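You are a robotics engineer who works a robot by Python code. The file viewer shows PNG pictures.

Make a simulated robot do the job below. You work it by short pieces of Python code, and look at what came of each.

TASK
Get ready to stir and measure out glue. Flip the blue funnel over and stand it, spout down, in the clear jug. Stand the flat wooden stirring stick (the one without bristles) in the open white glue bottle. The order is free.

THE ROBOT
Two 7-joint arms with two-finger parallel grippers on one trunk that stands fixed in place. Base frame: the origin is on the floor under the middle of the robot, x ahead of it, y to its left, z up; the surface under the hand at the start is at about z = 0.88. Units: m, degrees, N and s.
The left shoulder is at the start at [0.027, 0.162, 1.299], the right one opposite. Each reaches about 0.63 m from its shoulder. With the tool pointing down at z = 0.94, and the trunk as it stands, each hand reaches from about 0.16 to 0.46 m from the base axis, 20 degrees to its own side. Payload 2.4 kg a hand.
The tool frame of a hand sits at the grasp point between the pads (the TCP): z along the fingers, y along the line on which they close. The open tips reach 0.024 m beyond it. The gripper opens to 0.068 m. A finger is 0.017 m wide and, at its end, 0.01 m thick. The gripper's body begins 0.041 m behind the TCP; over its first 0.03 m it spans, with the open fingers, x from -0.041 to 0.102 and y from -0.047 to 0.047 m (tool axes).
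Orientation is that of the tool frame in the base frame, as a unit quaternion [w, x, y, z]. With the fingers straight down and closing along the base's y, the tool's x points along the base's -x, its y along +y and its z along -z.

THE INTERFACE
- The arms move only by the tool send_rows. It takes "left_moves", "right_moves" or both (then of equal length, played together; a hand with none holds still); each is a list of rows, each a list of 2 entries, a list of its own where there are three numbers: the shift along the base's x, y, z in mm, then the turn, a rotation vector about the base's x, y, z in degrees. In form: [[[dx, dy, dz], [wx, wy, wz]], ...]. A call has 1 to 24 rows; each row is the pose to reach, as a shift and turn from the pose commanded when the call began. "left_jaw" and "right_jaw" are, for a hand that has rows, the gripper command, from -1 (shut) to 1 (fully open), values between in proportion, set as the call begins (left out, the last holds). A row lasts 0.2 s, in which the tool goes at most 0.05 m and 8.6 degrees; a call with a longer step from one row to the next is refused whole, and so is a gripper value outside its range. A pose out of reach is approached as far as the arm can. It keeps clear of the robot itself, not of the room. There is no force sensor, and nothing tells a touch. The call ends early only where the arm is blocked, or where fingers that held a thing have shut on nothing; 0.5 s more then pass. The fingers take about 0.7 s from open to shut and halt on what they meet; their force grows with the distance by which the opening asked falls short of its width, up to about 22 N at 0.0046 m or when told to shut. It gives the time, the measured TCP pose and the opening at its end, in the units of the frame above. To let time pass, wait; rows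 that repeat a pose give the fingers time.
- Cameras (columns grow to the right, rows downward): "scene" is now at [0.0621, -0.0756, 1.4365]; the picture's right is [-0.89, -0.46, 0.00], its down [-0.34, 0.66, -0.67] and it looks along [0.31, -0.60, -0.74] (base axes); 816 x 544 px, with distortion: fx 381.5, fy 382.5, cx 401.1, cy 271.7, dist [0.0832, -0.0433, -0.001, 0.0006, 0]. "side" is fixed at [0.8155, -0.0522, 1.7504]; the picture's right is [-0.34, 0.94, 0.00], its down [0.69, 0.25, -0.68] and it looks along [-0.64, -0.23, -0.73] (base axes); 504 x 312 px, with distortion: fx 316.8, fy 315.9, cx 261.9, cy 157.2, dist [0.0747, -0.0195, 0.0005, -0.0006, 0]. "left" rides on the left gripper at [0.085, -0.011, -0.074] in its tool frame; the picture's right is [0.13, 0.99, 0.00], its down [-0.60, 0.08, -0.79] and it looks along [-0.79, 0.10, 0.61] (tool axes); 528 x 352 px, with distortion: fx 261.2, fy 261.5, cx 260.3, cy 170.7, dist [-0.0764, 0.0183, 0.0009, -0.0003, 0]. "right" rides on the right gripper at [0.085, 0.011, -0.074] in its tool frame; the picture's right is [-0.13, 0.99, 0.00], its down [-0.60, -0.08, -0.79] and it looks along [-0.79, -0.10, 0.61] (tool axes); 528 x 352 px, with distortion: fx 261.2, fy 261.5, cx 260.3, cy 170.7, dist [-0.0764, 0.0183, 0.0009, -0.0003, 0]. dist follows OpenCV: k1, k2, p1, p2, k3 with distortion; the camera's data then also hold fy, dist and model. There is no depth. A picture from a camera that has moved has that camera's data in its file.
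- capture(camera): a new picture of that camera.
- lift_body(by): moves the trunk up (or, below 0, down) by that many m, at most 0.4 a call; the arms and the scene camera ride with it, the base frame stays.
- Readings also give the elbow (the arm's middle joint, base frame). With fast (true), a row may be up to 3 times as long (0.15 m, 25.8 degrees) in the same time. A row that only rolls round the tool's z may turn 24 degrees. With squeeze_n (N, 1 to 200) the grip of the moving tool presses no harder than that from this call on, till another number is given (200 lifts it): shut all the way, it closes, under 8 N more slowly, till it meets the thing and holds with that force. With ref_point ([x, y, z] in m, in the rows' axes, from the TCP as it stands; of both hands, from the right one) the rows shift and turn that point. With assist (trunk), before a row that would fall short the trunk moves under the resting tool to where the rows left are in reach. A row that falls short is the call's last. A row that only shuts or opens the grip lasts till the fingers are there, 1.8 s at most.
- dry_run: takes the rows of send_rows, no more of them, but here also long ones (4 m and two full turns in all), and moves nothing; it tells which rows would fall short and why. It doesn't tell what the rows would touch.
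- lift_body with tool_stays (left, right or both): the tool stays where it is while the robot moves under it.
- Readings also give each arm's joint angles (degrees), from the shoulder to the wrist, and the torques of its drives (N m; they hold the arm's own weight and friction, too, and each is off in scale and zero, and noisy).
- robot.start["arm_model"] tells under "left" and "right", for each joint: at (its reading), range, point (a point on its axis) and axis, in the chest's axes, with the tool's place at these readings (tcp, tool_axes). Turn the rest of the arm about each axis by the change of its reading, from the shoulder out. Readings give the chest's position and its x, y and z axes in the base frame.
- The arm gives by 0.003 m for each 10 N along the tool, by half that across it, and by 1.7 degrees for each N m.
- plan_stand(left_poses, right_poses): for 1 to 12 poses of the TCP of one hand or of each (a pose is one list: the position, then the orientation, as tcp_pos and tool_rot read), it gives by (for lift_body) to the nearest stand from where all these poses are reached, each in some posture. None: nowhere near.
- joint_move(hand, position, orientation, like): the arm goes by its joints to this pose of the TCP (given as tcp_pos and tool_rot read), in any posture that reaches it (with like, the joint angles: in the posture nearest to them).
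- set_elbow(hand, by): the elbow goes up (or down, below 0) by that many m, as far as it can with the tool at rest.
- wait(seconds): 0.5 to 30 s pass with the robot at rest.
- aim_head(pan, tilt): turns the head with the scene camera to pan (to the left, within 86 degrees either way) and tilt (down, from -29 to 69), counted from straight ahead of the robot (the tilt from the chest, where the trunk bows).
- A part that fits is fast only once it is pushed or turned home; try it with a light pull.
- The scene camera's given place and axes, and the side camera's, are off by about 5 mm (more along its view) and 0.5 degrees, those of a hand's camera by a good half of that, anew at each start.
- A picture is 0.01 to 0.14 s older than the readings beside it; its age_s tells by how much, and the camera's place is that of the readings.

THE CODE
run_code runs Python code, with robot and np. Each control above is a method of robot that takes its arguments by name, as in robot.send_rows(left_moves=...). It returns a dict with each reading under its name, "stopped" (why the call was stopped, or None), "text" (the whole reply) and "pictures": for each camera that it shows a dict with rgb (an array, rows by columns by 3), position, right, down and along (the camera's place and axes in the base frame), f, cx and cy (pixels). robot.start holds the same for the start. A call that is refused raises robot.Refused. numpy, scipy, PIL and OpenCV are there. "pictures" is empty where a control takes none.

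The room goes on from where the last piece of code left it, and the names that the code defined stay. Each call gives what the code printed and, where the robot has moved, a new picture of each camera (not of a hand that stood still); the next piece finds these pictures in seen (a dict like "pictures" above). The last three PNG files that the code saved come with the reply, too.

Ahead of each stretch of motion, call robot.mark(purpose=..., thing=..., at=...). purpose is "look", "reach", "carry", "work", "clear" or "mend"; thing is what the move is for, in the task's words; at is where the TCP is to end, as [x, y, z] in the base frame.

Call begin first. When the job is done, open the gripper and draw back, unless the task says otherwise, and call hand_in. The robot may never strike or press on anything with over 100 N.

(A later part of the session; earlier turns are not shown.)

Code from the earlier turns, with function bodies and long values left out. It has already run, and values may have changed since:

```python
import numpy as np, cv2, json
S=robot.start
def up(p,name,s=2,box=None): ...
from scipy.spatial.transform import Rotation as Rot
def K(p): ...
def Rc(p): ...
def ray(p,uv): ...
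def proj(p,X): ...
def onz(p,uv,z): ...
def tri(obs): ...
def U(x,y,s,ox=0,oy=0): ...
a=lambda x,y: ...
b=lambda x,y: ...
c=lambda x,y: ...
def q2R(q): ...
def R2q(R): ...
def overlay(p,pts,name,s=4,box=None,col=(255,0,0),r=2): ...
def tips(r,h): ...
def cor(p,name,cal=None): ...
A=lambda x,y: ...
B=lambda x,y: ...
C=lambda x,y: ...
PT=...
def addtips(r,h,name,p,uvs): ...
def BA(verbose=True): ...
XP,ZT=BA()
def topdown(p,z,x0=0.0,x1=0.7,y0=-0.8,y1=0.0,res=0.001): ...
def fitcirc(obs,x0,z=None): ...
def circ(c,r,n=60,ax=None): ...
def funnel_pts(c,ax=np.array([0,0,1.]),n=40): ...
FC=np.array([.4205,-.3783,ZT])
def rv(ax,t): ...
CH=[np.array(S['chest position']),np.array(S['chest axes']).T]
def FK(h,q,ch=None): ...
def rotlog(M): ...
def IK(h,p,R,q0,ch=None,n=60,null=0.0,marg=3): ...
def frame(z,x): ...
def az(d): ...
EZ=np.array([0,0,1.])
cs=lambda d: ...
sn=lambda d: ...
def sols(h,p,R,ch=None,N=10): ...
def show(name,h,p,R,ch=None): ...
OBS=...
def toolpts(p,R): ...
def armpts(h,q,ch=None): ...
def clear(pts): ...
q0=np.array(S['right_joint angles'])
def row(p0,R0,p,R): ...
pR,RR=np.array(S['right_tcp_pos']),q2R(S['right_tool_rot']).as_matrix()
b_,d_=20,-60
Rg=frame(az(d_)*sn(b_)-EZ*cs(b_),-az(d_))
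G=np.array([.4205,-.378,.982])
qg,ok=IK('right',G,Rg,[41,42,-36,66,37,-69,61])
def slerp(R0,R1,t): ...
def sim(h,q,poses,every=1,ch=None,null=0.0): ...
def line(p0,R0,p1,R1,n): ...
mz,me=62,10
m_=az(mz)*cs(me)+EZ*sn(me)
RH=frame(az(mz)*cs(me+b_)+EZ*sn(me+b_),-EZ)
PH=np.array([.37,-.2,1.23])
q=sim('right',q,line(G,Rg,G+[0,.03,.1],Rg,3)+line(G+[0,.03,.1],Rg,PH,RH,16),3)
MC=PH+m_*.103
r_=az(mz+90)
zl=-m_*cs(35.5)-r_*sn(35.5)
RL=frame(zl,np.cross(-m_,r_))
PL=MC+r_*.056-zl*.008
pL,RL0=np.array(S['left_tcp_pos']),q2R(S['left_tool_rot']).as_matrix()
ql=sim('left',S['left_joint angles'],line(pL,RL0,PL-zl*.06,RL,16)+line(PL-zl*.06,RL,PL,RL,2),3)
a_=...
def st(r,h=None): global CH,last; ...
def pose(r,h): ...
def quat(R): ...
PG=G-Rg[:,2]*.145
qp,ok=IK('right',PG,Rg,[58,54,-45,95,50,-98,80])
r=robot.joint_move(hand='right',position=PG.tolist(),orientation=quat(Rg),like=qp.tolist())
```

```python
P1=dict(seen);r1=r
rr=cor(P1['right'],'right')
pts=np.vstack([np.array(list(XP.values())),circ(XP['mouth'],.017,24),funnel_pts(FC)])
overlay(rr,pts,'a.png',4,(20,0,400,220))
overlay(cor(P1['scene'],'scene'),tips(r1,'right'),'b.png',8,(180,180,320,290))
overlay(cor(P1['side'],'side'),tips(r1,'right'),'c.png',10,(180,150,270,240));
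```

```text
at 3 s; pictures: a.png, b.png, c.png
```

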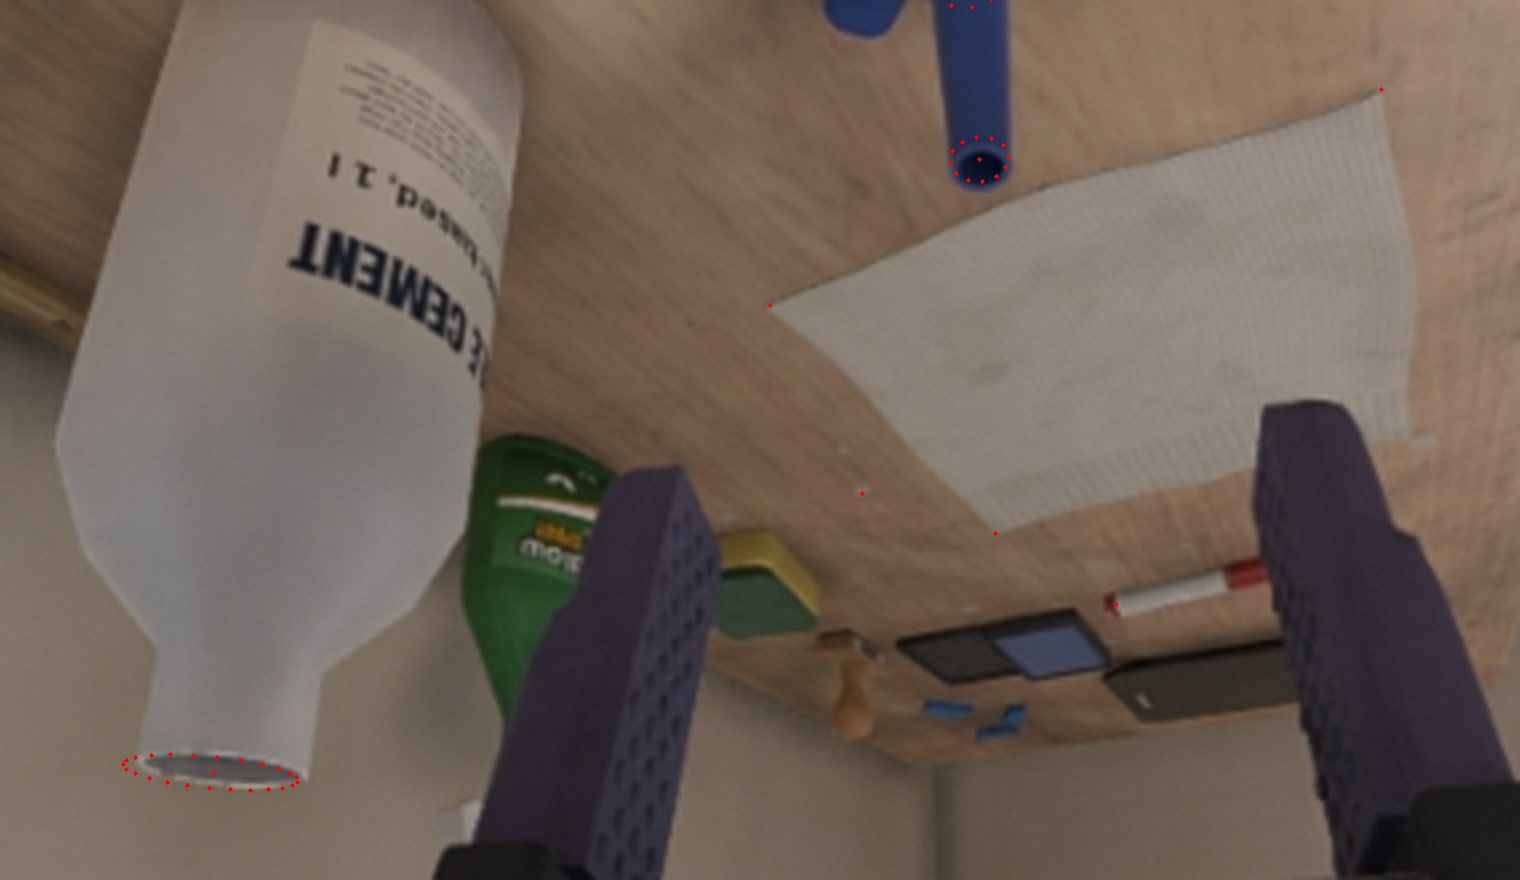

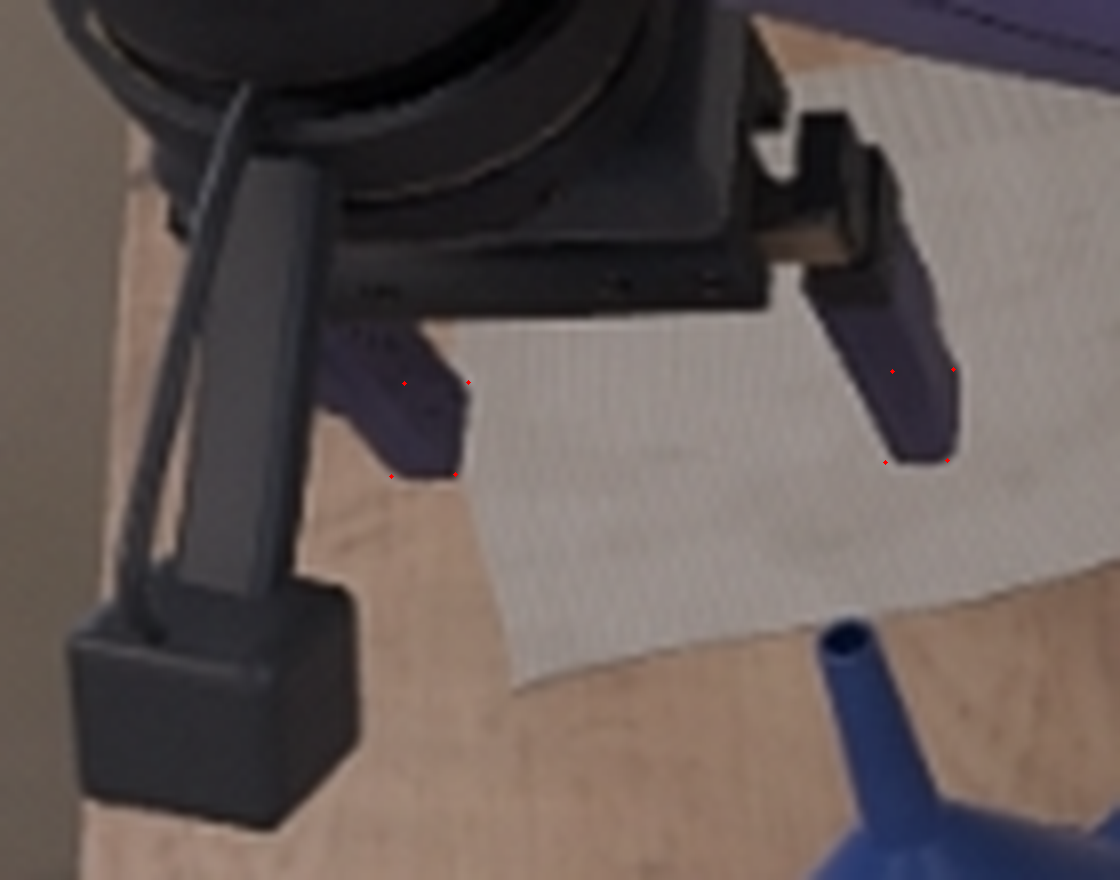

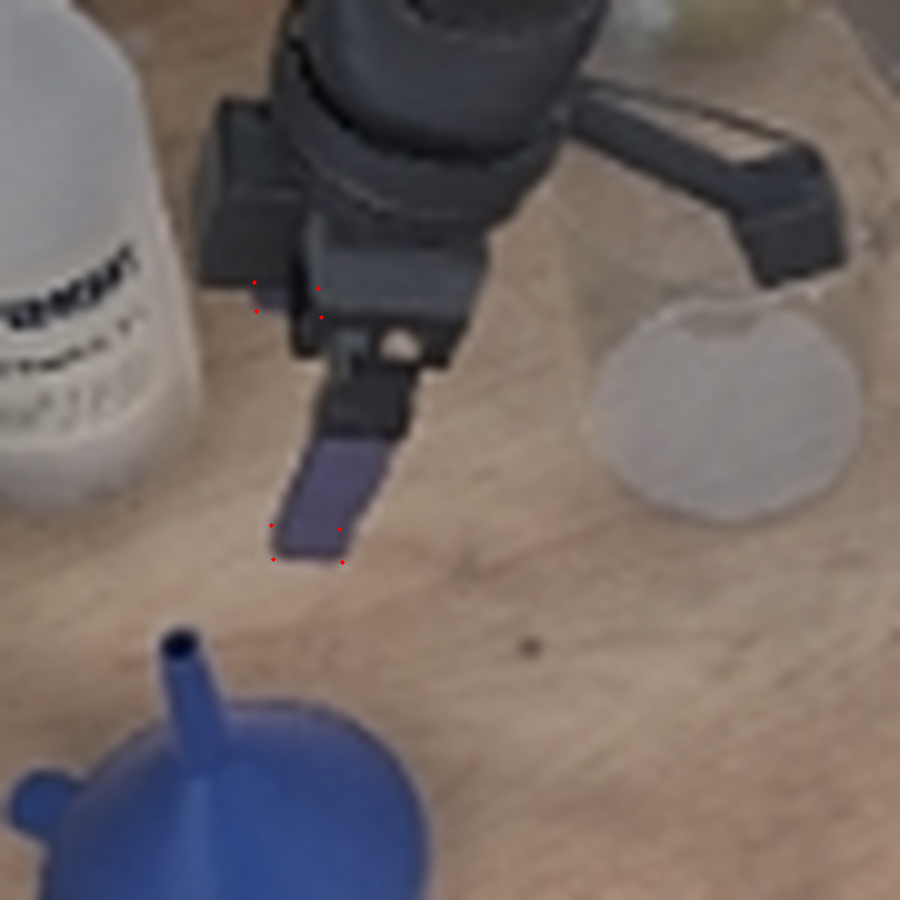

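```python
D=lambda x,y:('right',P1['right'],U(x,y,4,20,0))
for k,v in {'spout':D(981,168),'mouth':D(223,770),'T_p1':D(770,307),'T_p2':D(1381,94),'T_p3':D(997,533),'T_s3':D(861,490)}.items(): PT[k].append(v)
addtips(r1,'right','scene',P1['scene'],{(6,7):U(428,478,8,180,180),(2,3):U(922,464,8,180,180)})
addtips(r1,'right','side',P1['side'],{(5,7):U(309,560,10,180,150)})
XP,ZT=BA()
sp=XP['spout']
def ease(n):
    t=np.linspace(0,1,n+1)[1:];return .5*t+.5*(3*t**2-2*t**3)
def eline(p0,R0,p1,R1,n): return [(p0+(p1-p0)*t,slerp(R0,R1,t)) for t in ease(n)]
CMD={'right':(PG.copy(),Rg.copy()),'left':pose(S,'left')}
def rows(h,poses): return [row(*CMD[h],p,R) for p,R in poses]
def go(h,poses,jaw=None,**kw):
    k={h+'_moves':rows(h,poses)}
    if jaw is not None:k[h+'_jaw']=jaw
    r=robot.send_rows(**k,**kw);CMD[h]=(np.array(poses[-1][0]),poses[-1][1]);st(r,h)
    p,R=pose(r,h);print('err mm',((p-CMD[h][0])*1000).round(1),'deg',np.degrees(rotlog(R@CMD[h][1].T)).round(1))
    if r['stopped'] or 'short' in r['text']: print(r['text']);raise RuntimeError('stopped')
    return r
G=np.array([sp[0],sp[1],sp[2]-.0275])-Rg[:,2]*.005
path=eline(PG,Rg,G,Rg,7)
t=robot.dry_run(right_moves=rows('right',path))['text'];print(G,t)
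assert 'would fall short: row' not in t
robot.mark(purpose='reach',thing='blue funnel',at=G.tolist())
r=go('right',path,jaw=0.1)
print(r['pictures'].keys())
```

```text
spout [ 0.4209 -0.3785  1.0049] [[0.1, -0.2], [-0.1, -0.2], [0.1, 0.2], [-0.0, -0.2]]
sf1 [ 0.5363 -0.3245  0.8828] [[0.2, 0.0], [0.5, 0.1], [-0.2, 0.4]]
sf2 [ 0.5476 -0.3099  0.8849] [[-0.2, 0.5], [-0.2, -0.4], [-0.5, 0.3]]
sn1 [ 0.3669 -0.1554  0.8813] [[0.0, -0.0], [0.1, 0.0]]
sn2 [ 0.3815 -0.1427  0.8802] [[-0.0, 0.0], [-0.0, -0.0]]
mouth [ 0.2852 -0.5117  1.0987] [[0.4, 0.2], [-0.2, 0.1], [0.1, 0.5], [-0.2, -0.0]]
T_p1 [ 0.4275 -0.5889  0.8802] [[-0.1, 0.3], [-0.2, -0.0], [-0.4, -0.3], [0.2, -0.0]]
T_p2 [ 0.5865 -0.4142  0.8802] [[0.1, -0.3], [-0.1, 0.2], [-0.1, -0.3], [0.1, -0.2]]
T_p3 [ 0.6027 -0.7502  0.8799] [[-0.1, -0.1], [0.1, 0.0], [-0.2, 0.0]]
T_s1 [ 0.3359 -0.1889  0.8798] [[-0.0, -0.2], [0.5, -0.1]]
T_s2 [ 0.3178 -0.3281  0.8799] [[-0.0, -0.1], [0.1, -0.1]]
T_s3 [ 0.5107 -0.7268  0.8799] [[0.5, 0.2], [0.3, -0.1], [0.2, 0.5]]
T_s4 [ 0.5264 -0.2223  0.8799] [[0.0, -0.3], [-0.2, 0.1], [0.5, -0.2]]
pen [ 0.7275 -0.8193  0.8832] [[-0.6, -0.1], [-0.4, -0.6]]
scene [-0.7  0.3];scene [0.6 0.3];scene [ 1.1 -0.2];scene [-1.  -0.1];scene [ 0.2 -0.5];side [0.3 0. ];side [0.1 0.3];side [-0.6  0.1];right [ 0.5 -0.8];right [1.4 1. ];right [-0.9 -1.1];right [-1.3  0.4];scene [-0.3  0.2];scene [-0.4  0.1];side [0.1 0.1];
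scene [ 5.3 -3.5 11.4] [-0.72  0.26 -0.36]
side [0.1 1.8 7.8] [ 0.1  -0.14  0.21]
right [-2.5 -1.4 -1.1] [-0.01  0.21 -0.16]
left [0. 0. 0.] [ 0.  0. -0.]
table 0.8799451415334615 0.0016901126412472063
[ 0.41999556 -0.37704188  0.9820862 ] every row is in reach
t 4.9 stopped None chest [0.0131, -0.0027, 1.2996]
right [0.422, -0.3776, 0.9834] [0.148, 0.49, 0.855, -0.086] w 0.0369 [48.0, 45.3, -47.2, 58.3, 42.3, -73.5, 67.6] elbow [0.1733, -0.3198, 1.1884]
err mm [ 2.  -0.6  1.3] deg [0.2 0.2 0.3]
dict_keys([])
at 5 s; pictures: scene, right, side
```

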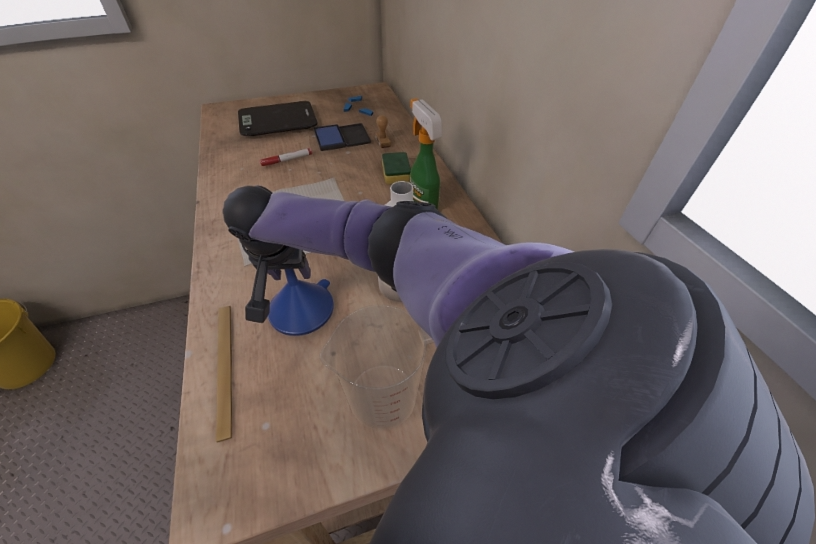

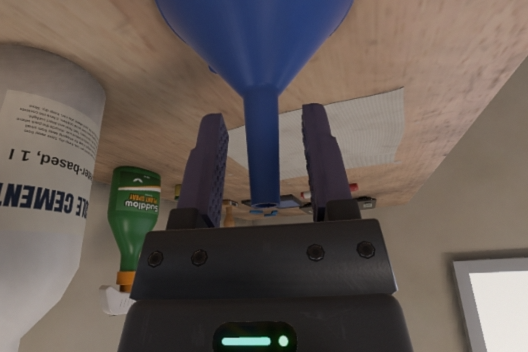

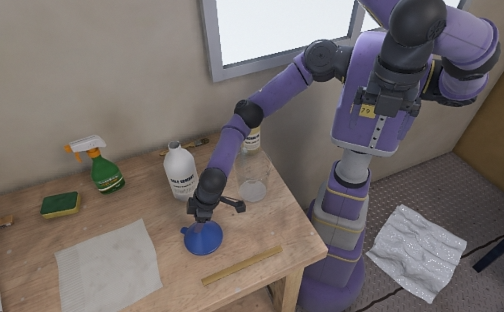

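```python
P2=dict(seen);r2=r
FC=np.array([sp[0],sp[1],ZT])
overlay(cor(P2['right'],'right'),np.vstack([funnel_pts(FC),tips(r2,'right'),XP['T_p2']]),'a.png',4,(140,0,420,240))
r=go('right',[CMD['right']],jaw=-1)
```

```text
t 5.4 stopped None chest [0.0131, -0.0027, 1.2996]
right [0.4213, -0.3785, 0.9827] [0.151, 0.49, 0.854, -0.088] w 0.0172 [47.9, 45.3, -47.4, 58.5, 41.8, -73.3, 67.9] elbow [0.1703, -0.3188, 1.1859]
err mm [ 1.3 -1.5  0.6] deg [-0.2  0.   0.3]
at 5 s; pictures: scene, right, side, a.png
```

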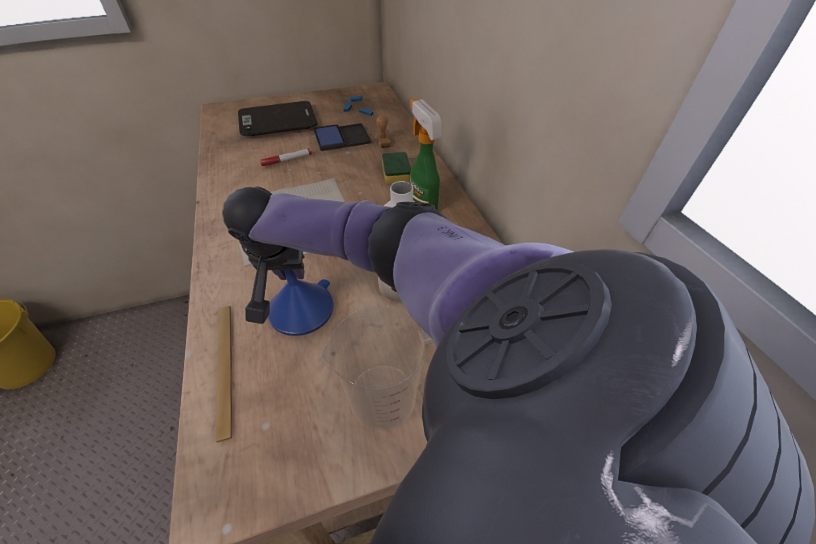

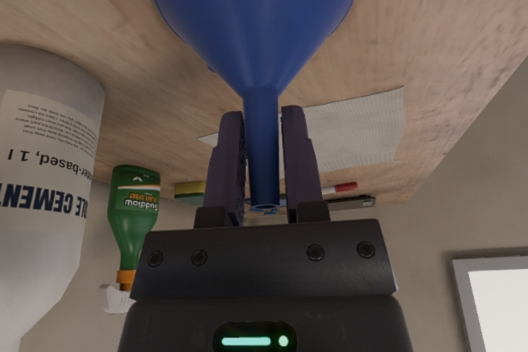

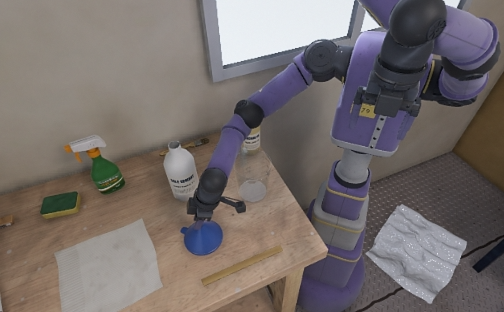

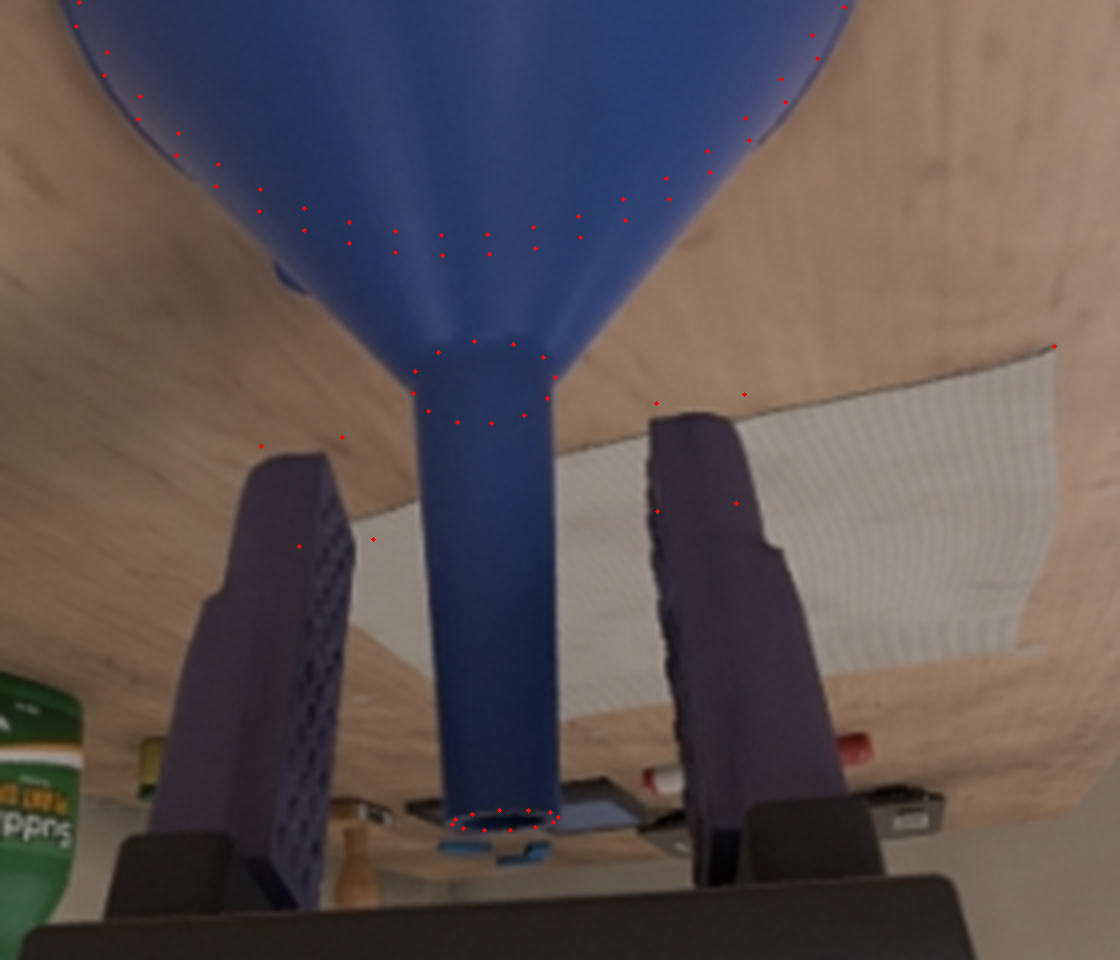

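```python
c_=robot.capture(camera='right');print(c_['text'])
r3=r;pR,RR=pose(r3,'right')
F_in=(RR.T@(FC-pR),RR.T@EZ,RR.T@az(-92));print(F_in)
up(c_['pictures']['right'],'a.png',4,(140,0,420,240));P3=c_['pictures']['right']
def fpts(p,R,F=None):
    F=F or F_in;c=p+R@F[0];ax=R@F[1]
    return [(x,.003) for x in funnel_pts(c,ax,12)]+[(c+R@F[2]*.072,.008)]
for mz,me,PH in[(62,10,[.37,-.2,1.23]),(62,0,[.38,-.2,1.22]),(70,0,[.38,-.19,1.2])]:
    RH=frame(az(mz)*cs(me+b_)+EZ*sn(me+b_),-EZ);PH=np.array(PH)
    for q_ in([20,45,-20,95,-20,60,85],[35,60,-45,95,10,60,60]):
        q,ok=IK('right',PH,RH,q_);print(mz,me,q.round(),ok,FK('right',q)[2][3].round(2),clear(armpts('right',q)))
```

```text
taken
(array([ 0.03555882, -0.00016078,  0.09640699]), array([-0.34416142, -0.00232409, -0.93890762]), array([-0.79333339, -0.53412222,  0.29212256]))
62 10 [ 11.  46.  -6.  93. -11.  57.  78.] True [ 0.08 -0.33  1.14] ('yellow', np.float64(0.018))
62 10 [ 24.  65. -38.  93.  22.  59.  52.] True [ 0.09 -0.37  1.2 ] ('yellow', np.float64(0.074))
62 0 [ 14.  52. -10.  92. -16.  54.  82.] True [ 0.08 -0.35  1.16] ('yellow', np.float64(0.033))
62 0 [ 29.  68. -42.  92.  15.  54.  59.] True [ 0.09 -0.38  1.22] ('lip', np.float64(0.082))
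70 0 [ 20.  48. -16.  83. -19.  66.  83.] True [ 0.1  -0.34  1.15] ('yellow', np.float64(0.04))
70 0 [ 35.  62. -48.  83.   8.  64.  64.] True [ 0.11 -0.36  1.2 ] ('lip', np.float64(0.073))
at 5 s; pictures: a.png
```

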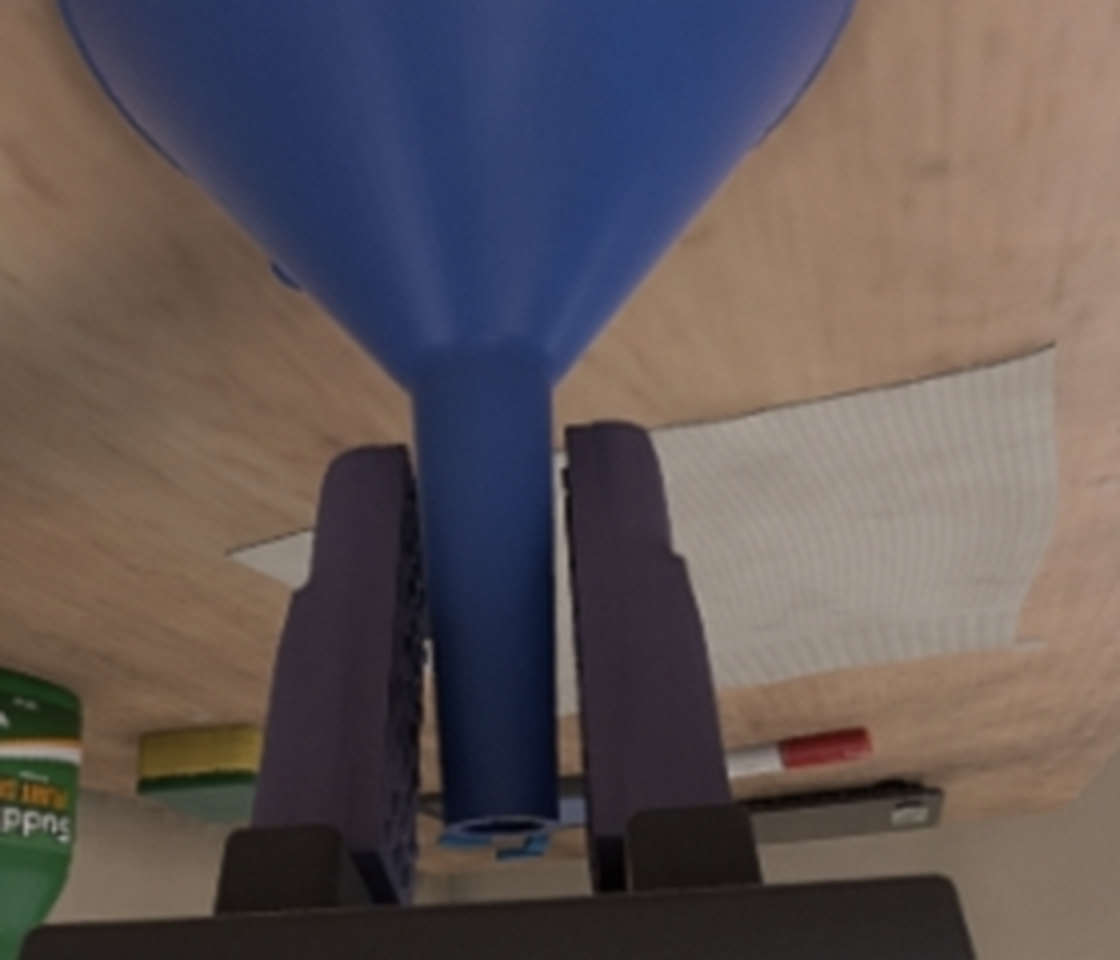

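```python
r=robot.wait(seconds=.5);st(r,'right');print(r['right_joint torques'],r2['right_joint torques'])
mz,me=66,0;PH=np.array([.38,-.19,1.215]);RH=frame(az(mz)*cs(me+b_)+EZ*sn(me+b_),-EZ)
qh,ok=IK('right',PH,RH,[35,64,-48,88,10,60,60]);print(qh.round())
PU=G+[-.005,.02,.09];qu,ok=IK('right',PU,Rg,r['right_joint angles']);print(qu.round())
for t in np.linspace(0,1,11):
    q=qu+(qh-qu)*t;p,R,P,_=FK('right',q);print(p.round(3),R[:,2].round(2),P[3].round(2),clear(armpts('right',q)),clear(fpts(p,R)),min(x[2] for x,_ in fpts(p,R)).round(3))
```

```text
t 5.9 stopped None chest [0.013, -0.0027, 1.2996]
right [0.4211, -0.3786, 0.9827] [0.151, 0.49, 0.854, -0.088] w 0.0172 [47.9, 45.3, -47.4, 58.5, 41.9, -73.3, 67.9] elbow [0.1703, -0.3188, 1.1859]
[8.07, 3.96, 2.98, 0.71, -0.21, 0.18, 0.08] [7.41, 4.32, 2.84, 0.97, -0.24, 0.1, 0.13]
[ 34.  66. -47.  90.  13.  57.  61.]
[ 53.  52. -45.  77.  46. -91.  73.]
[ 0.415 -0.357  1.072] [ 0.17 -0.3  -0.94] [ 0.17 -0.34  1.21] ('jug', np.float64(0.079)) ('jug', np.float64(0.092)) 0.969
[ 0.447 -0.359  1.076] [ 0.4  -0.29 -0.87] [ 0.16 -0.34  1.21] ('jug', np.float64(0.086)) ('bottle', np.float64(0.135)) 0.963
[ 0.475 -0.356  1.087] [ 0.61 -0.25 -0.75] [ 0.15 -0.35  1.21] ('jug', np.float64(0.097)) ('bottle', np.float64(0.177)) 0.969
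[ 0.496 -0.346  1.104] [ 0.78 -0.18 -0.6 ] [ 0.15 -0.35  1.21] ('jug', np.float64(0.1)) ('bottle', np.float64(0.213)) 0.987
[ 0.51  -0.33   1.124] [ 0.9  -0.07 -0.44] [ 0.14 -0.35  1.21] ('yellow', np.float64(0.102)) ('bottle', np.float64(0.235)) 1.013
[ 0.513 -0.309  1.146] [ 0.96  0.08 -0.26] [ 0.14 -0.36  1.21] ('yellow', np.float64(0.099)) ('jug', np.float64(0.252)) 1.043
[ 0.507 -0.283  1.167] [ 0.96  0.25 -0.1 ] [ 0.13 -0.36  1.21] ('yellow', np.float64(0.095)) ('jug', np.float64(0.255)) 1.073
[ 0.489 -0.256  1.185] [0.9  0.43 0.05] [ 0.12 -0.36  1.21] ('yellow', np.float64(0.093)) ('jug', np.float64(0.253)) 1.102
[ 0.461 -0.229  1.199] [0.78 0.6  0.18] [ 0.12 -0.37  1.21] ('yellow', np.float64(0.091)) ('lip', np.float64(0.244)) 1.128
[ 0.424 -0.206  1.209] [0.6  0.75 0.27] [ 0.11 -0.37  1.21] ('yellow', np.float64(0.09)) ('lip', np.float64(0.23)) 1.145
[ 0.38  -0.19   1.215] [0.38 0.86 0.34] [ 0.1  -0.37  1.21] ('lip', np.float64(0.081)) ('lip', np.float64(0.214)) 1.158
at 6 s; pictures: scene, side
```

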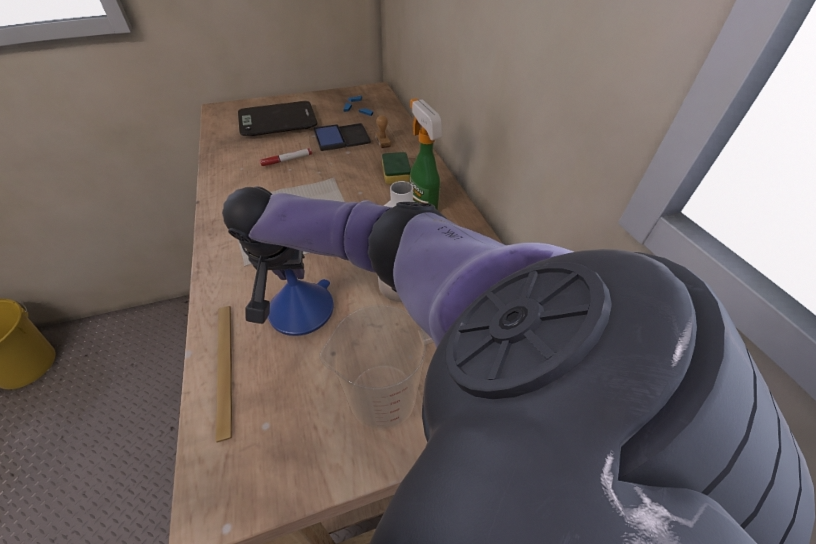

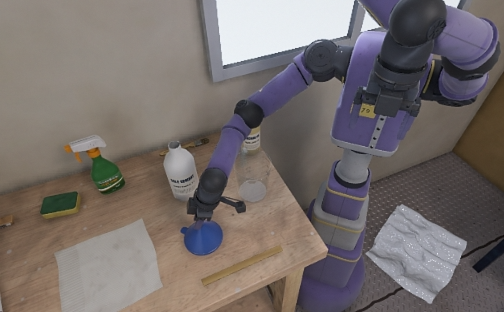

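```python
mz,me=66,0;PH=np.array([.355,-.24,1.225]);RH=frame(az(mz)*cs(me+b_)+EZ*sn(me+b_),-EZ)
PU=G+[-.015,.025,.10]
path=[(G+(PU-G)*[t**2,t**2,t],Rg) for t in ease(5)]
robot.mark(purpose='carry',thing='blue funnel',at=PH.tolist())
r=go('right',path)
qu=np.array(r['right_joint angles']);qh,ok=IK('right',PH,RH,[35,70,-50,98,15,57,60]);print(qh.round())
for t in np.linspace(0,1,11):
    q=qu+(qh-qu)*t;p,R,P,_=FK('right',q);print(p.round(3),R[:,2].round(2),P[3].round(2),clear(armpts('right',q)),clear(fpts(p,R)))
```

```text
t 7.3 stopped None chest [0.0128, -0.0026, 1.2996]
right [0.4039, -0.3547, 1.0826] [0.151, 0.49, 0.854, -0.088] w 0.0172 [51.1, 55.0, -42.4, 85.0, 46.7, -95.2, 75.7] elbow [0.1537, -0.3475, 1.2144]
err mm [-1.1 -2.7  0.5] deg [-0.2  0.   0.3]
[ 31.  76. -48.  88.  19.  68.  60.]
[ 0.401 -0.351  1.087] [ 0.17 -0.3  -0.94] [ 0.16 -0.35  1.22] ('jug', np.float64(0.082)) ('jug', np.float64(0.077))
[ 0.433 -0.357  1.089] [ 0.41 -0.28 -0.87] [ 0.15 -0.35  1.22] ('jug', np.float64(0.082)) ('bottle', np.float64(0.127))
[ 0.46  -0.358  1.098] [ 0.61 -0.24 -0.75] [ 0.14 -0.36  1.22] ('jug', np.float64(0.094)) ('bottle', np.float64(0.166))
[ 0.481 -0.354  1.114] [ 0.78 -0.17 -0.6 ] [ 0.13 -0.36  1.22] ('jug', np.float64(0.095)) ('bottle', np.float64(0.2))
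[ 0.493 -0.345  1.134] [ 0.9  -0.06 -0.43] [ 0.12 -0.37  1.22] ('jug', np.float64(0.1)) ('bottle', np.float64(0.218))
[ 0.496 -0.329  1.156] [ 0.96  0.08 -0.25] [ 0.12 -0.37  1.22] ('yellow', np.float64(0.102)) ('bottle', np.float64(0.234))
[ 0.487 -0.31   1.177] [ 0.96  0.25 -0.08] [ 0.11 -0.38  1.22] ('yellow', np.float64(0.102)) ('jug', np.float64(0.246))
[ 0.468 -0.289  1.195] [0.9  0.43 0.06] [ 0.1  -0.38  1.23] ('yellow', np.float64(0.103)) ('jug', np.float64(0.242))
[ 0.439 -0.268  1.209] [0.78 0.6  0.18] [ 0.09 -0.38  1.23] ('jug', np.float64(0.097)) ('jug', np.float64(0.233))
[ 0.401 -0.251  1.219] [0.6  0.75 0.28] [ 0.09 -0.39  1.24] ('jug', np.float64(0.084)) ('jug', np.float64(0.22))
[ 0.355 -0.24   1.225] [0.38 0.86 0.34] [ 0.08 -0.39  1.24] ('jug', np.float64(0.071)) ('lip', np.float64(0.206))
at 7 s; pictures: scene, right, side
```

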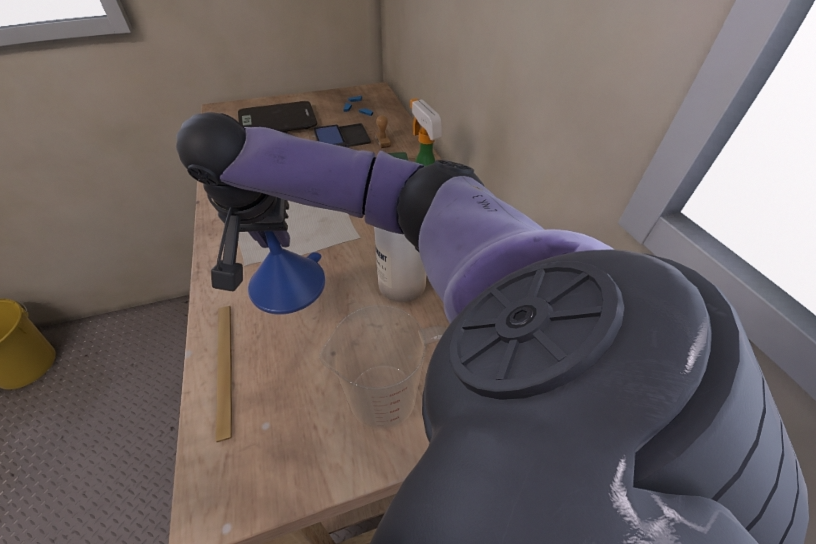

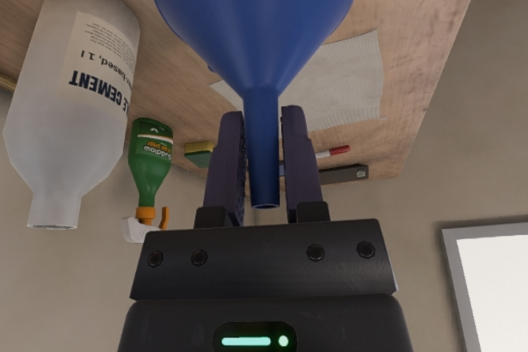

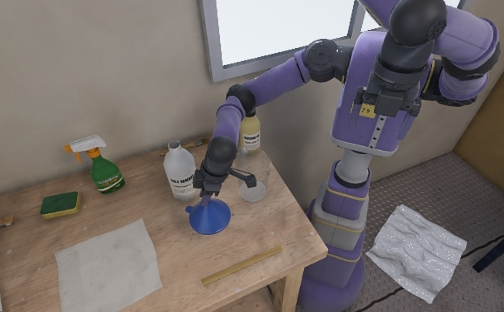

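```python
P4=dict(seen);r4=r
def jm(h,p,R,q):
    r=robot.joint_move(hand=h,position=list(map(float,p)),orientation=quat(R),like=list(map(float,q)));CMD[h]=(np.array(p),R);st(r,h)
    p_,R_=pose(r,h);print('err mm',((p_-p)*1000).round(1),'deg',np.degrees(rotlog(R_@R.T)).round(1))
    if r['stopped']: print(r['text']);raise RuntimeError
    return r
robot.mark(purpose='carry',thing='blue funnel',at=PH.tolist())
r=jm('right',PH,RH,qh)
pR,RR=pose(r,'right');MC=pR+RR@F_in[0];a_=RR@F_in[1];print(MC,a_,RR@F_in[2])
r_=az(mz+90);r_-=a_*(a_@r_);r_/=np.linalg.norm(r_)
zl=a_*cs(35.5)-r_*sn(35.5);RL=frame(zl,np.cross(a_,r_));PL=MC+r_*.056-zl*.008
PLp=PL-zl*.08
for q_ in([70,40,-90,100,0,40,-100],[60,40,-70,100,-30,30,80],[70,40,-90,100,-100,30,140]):
    q,ok=IK('left',PLp,RL,q_);print(q.round(),ok,FK('left',q)[2][3].round(2))
show('L',"left",PLp,RL)
```

```text
Traceback (most recent call last):
  File "code17", line 9, in <module>
    r=jm('right',PH,RH,qh)
  File "code17", line 4, in jm
    r=robot.joint_move(hand=h,position=list(map(float,p)),orientation=quat(R),like=list(map(float,q)));CMD[h]=(np.array(p),R);st(r,h)
Refused: it found no way there; nothing moved
at 7 s; pictures: scene, side
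```

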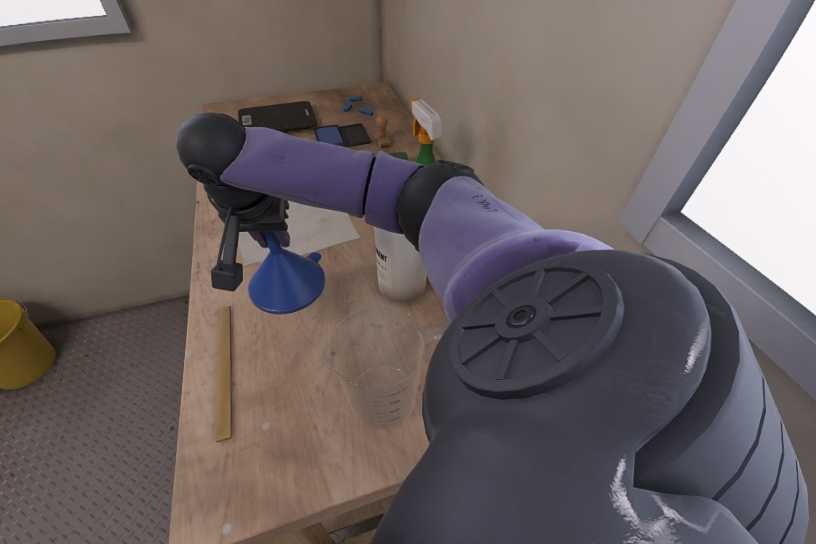

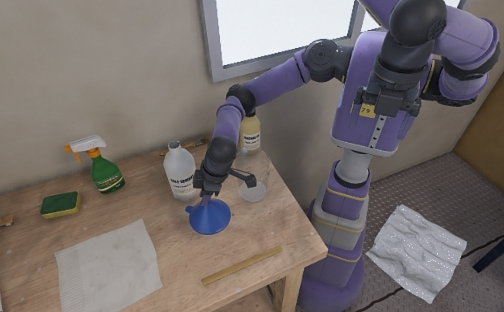

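```python
def jpath(h,qa,qb,A_,B_,ts):
    # Cartesian poses along a joint-space line, corrected to hit the exact end poses
    pa,Ra=FK(h,qa)[:2];pb,Rb=FK(h,qb)[:2];out=[]
    for t in ts:
        p,R=FK(h,qa+(qb-qa)*t)[:2]
        w=(1-t)*rotlog(A_[1]@Ra.T)+t*rotlog(B_[1]@Rb.T)
        out.append((p+(1-t)*(A_[0]-pa)+t*(B_[0]-pb),Rot.from_matrix(Rot.from_rotvec(w).as_matrix()@R).as_matrix()))
    return out
def trap(n,k=2):
    v=np.minimum(1,np.minimum(np.arange(1,n+1),np.arange(n,0,-1))/(k+.5));return np.cumsum(v)/v.sum()
def steps(h,path):
    P=[CMD[h]]+list(path);return round(max(np.linalg.norm(a[0]-b[0]) for a,b in zip(P,P[1:])),3),round(max(np.degrees(np.linalg.norm(rotlog(a[1]@b[1].T))) for a,b in zip(P,P[1:])),1)
path=jpath('right',qu,qh,CMD['right'],(PH,RH),trap(21));print(steps('right',path))
t=robot.dry_run(right_moves=rows('right',path))['text'];print(t)
assert t.startswith('every')
robot.mark(purpose='carry',thing='blue funnel',at=PH.tolist())
r=go('right',path[:13])
assert r['right_elbow'][2]>1.17
r=go('right',path[13:])
pR,RR=pose(r,'right');MC=pR+RR@F_in[0];a_=RR@F_in[1];print(MC,a_,RR@F_in[2])
r_=az(mz+90);r_-=a_*(a_@r_);r_/=np.linalg.norm(r_)
zl=a_*cs(35.5)-r_*sn(35.5);RL=frame(zl,np.cross(a_,r_));PL=MC+r_*.056-zl*.008
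PLp=PL-zl*.08
show('L',"left",PLp,RL)
```

```text
(np.float64(0.024), np.float64(7.6))
every row is in reach
t 11.0 stopped None chest [0.0126, -0.003, 1.2996]
right [0.4857, -0.305, 1.1798] [0.648, 0.034, 0.722, 0.24] w 0.0171 [40.1, 69.0, -48.6, 88.0, 40.9, 7.0, 55.4] elbow [0.1041, -0.3781, 1.229]
err mm [ 1.  -0.6 -0.4] deg [0.1 0.3 0.2]
t 13.6 stopped None chest [0.0112, -0.0024, 1.2985]
right [0.3555, -0.24, 1.2267] [0.688, -0.312, 0.48, 0.446] w 0.0171 [37.5, 78.1, -56.5, 89.9, 22.6, 67.4, 57.1] elbow [0.081, -0.3934, 1.2506]
err mm [0.5 0.  1.7] deg [ 0.1 -0.1 -0. ]
[ 0.39751812 -0.14622787  1.22653189] [-4.05358728e-01 -9.14157625e-01 -3.72781203e-04] [ 0.48725411 -0.21640479  0.84602151]
L
    [ 32.  28. -33. 118.  92. -42. -36.] elbow [0.16 0.26 1.12]
    [ 76.  48. -90. 118.  18.   9.  58.] elbow [0.2  0.32 1.25]
    [  82.   48.  -96.  118. -140.  -11. -143.] elbow [0.2  0.32 1.27]
at 14 s; pictures: scene, right, side
```

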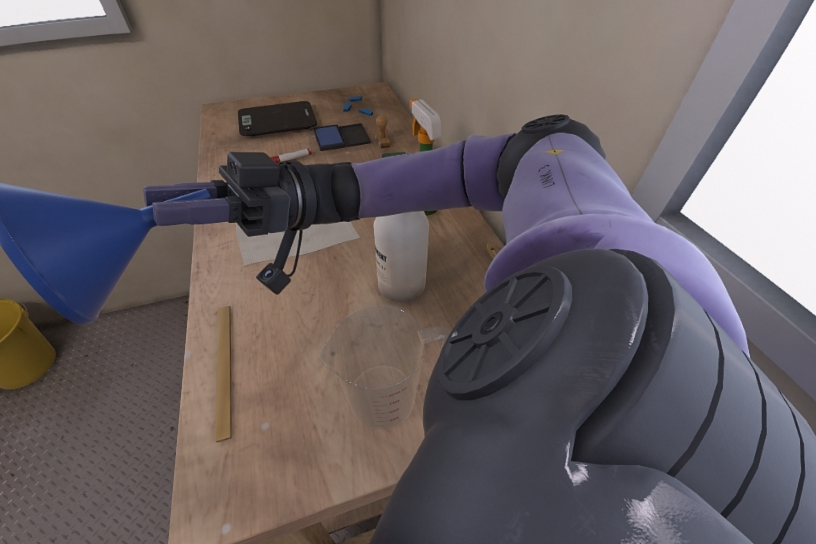

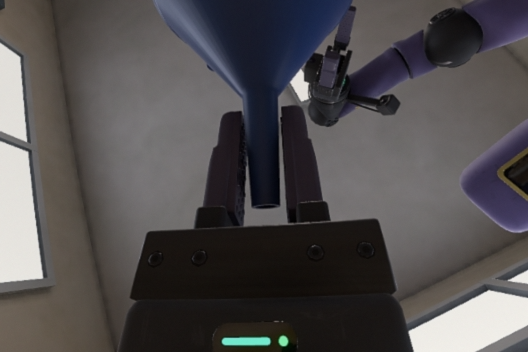

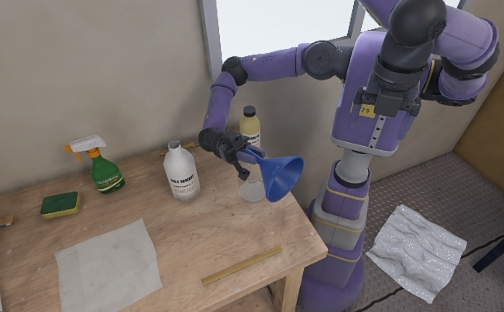

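```python
P5=dict(seen);r5=r
fp=funnel_pts(MC,a_)
overlay(cor(P5['scene'],'scene'),fp,'a.png',5,(0,150,240,340))
overlay(cor(P5['side'],'side'),fp,'b.png',12,(235,135,315,210))
ql0=np.array(r5['left_joint angles'])
def mind(A_,B_): return round(min(np.linalg.norm(p-q)-r1-r2 for p,r1 in A_ for q,r2 in B_),3)
FP=[(x,.003) for x in fp]+[(MC+RR@F_in[2]*.072,.008)]
for q_ in([55,42,-62,118,90,-18,-20],[80,46,-95,118,-60,12,130]):
    qlp,ok=IK('left',PLp,RL,q_);print(qlp.round(),ok)
    for t in np.linspace(0,1,11):
        q=ql0+(qlp-ql0)*t;p,R,P,_=FK('left',q);print(p.round(3),R[:,2].round(2),R[:,0].round(2),P[3].round(2),mind(armpts('left',q),FP))
```

```text
[ 49.  42. -57. 118. 110. -21. -44.] True
[ 0.355 -0.004  1.401] [ 0.  0. -1.] [-1. -0. -0.] [0.2  0.11 1.46] 0.13
[ 0.347 -0.057  1.365] [-0.23 -0.36 -0.91] [-0.97  0.03  0.23] [0.22 0.13 1.43] 0.086
[ 0.329 -0.098  1.362] [-0.45 -0.65 -0.62] [-0.84  0.07  0.54] [0.24 0.15 1.4 ] 0.083
[ 0.322 -0.119  1.383] [-0.53 -0.82 -0.2 ] [-0.55  0.15  0.82] [0.25 0.17 1.37] 0.094
[ 0.337 -0.117  1.408] [-0.43 -0.88  0.21] [-0.11  0.28  0.95] [0.26 0.19 1.34] 0.091
[ 0.37  -0.1    1.418] [-0.19 -0.85  0.49] [0.38 0.39 0.84] [0.26 0.21 1.31] 0.082
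[ 0.405 -0.078  1.401] [ 0.11 -0.81  0.58] [0.77 0.44 0.47] [0.26 0.23 1.27] 0.076
[ 0.427 -0.059  1.36 ] [ 0.35 -0.8   0.5 ] [ 0.93  0.37 -0.05] [0.24 0.25 1.24] 0.066
[ 0.423 -0.048  1.308] [ 0.45 -0.83  0.31] [ 0.8   0.23 -0.55] [0.23 0.27 1.22] 0.054
[ 0.389 -0.043  1.26 ] [ 0.4  -0.91  0.12] [ 0.46  0.08 -0.89] [0.2  0.29 1.2 ] 0.041
[ 0.329 -0.037  1.227] [ 0.2  -0.98 -0.  ] [ 0.  0. -1.] [0.18 0.31 1.18] 0.069
[ 61.  47. -71. 118. -48.  12. 118.] True
[ 0.355 -0.004  1.401] [ 0.  0. -1.] [-1. -0. -0.] [0.2  0.11 1.46] 0.13
[ 0.376 -0.016  1.356] [-0.05 -0.13 -0.99] [-0.93 -0.37  0.09] [0.22 0.13 1.44] 0.093
[ 0.385 -0.03   1.314] [-0.1  -0.28 -0.95] [-0.7  -0.67  0.27] [0.24 0.15 1.41] 0.073
[ 0.387 -0.044  1.279] [-0.14 -0.43 -0.89] [-0.32 -0.83  0.45] [0.25 0.18 1.39] 0.073
[ 0.383 -0.056  1.252] [-0.17 -0.58 -0.8 ] [ 0.14 -0.81  0.56] [0.26 0.2  1.36] 0.046
[ 0.375 -0.066  1.234] [-0.17 -0.71 -0.68] [ 0.58 -0.63  0.52] [0.26 0.22 1.33] 0.023
[ 0.366 -0.071  1.223] [-0.15 -0.83 -0.54] [ 0.9  -0.34  0.28] [0.25 0.24 1.3 ] 0.011
[ 0.356 -0.07   1.218] [-0.09 -0.91 -0.39] [ 0.99 -0.05 -0.11] [0.24 0.26 1.27] 0.013
[ 0.347 -0.064  1.218] [-0.01 -0.97 -0.25] [ 0.83  0.13 -0.54] [0.23 0.28 1.25] 0.029
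[ 0.338 -0.053  1.221] [ 0.09 -0.99 -0.12] [ 0.47  0.14 -0.87] [0.21 0.3  1.23] 0.05
[ 0.329 -0.037  1.227] [ 0.2  -0.98 -0.  ] [ 0.  0. -1.] [0.19 0.32 1.21] 0.069
at 14 s; pictures: a.png, b.png
```

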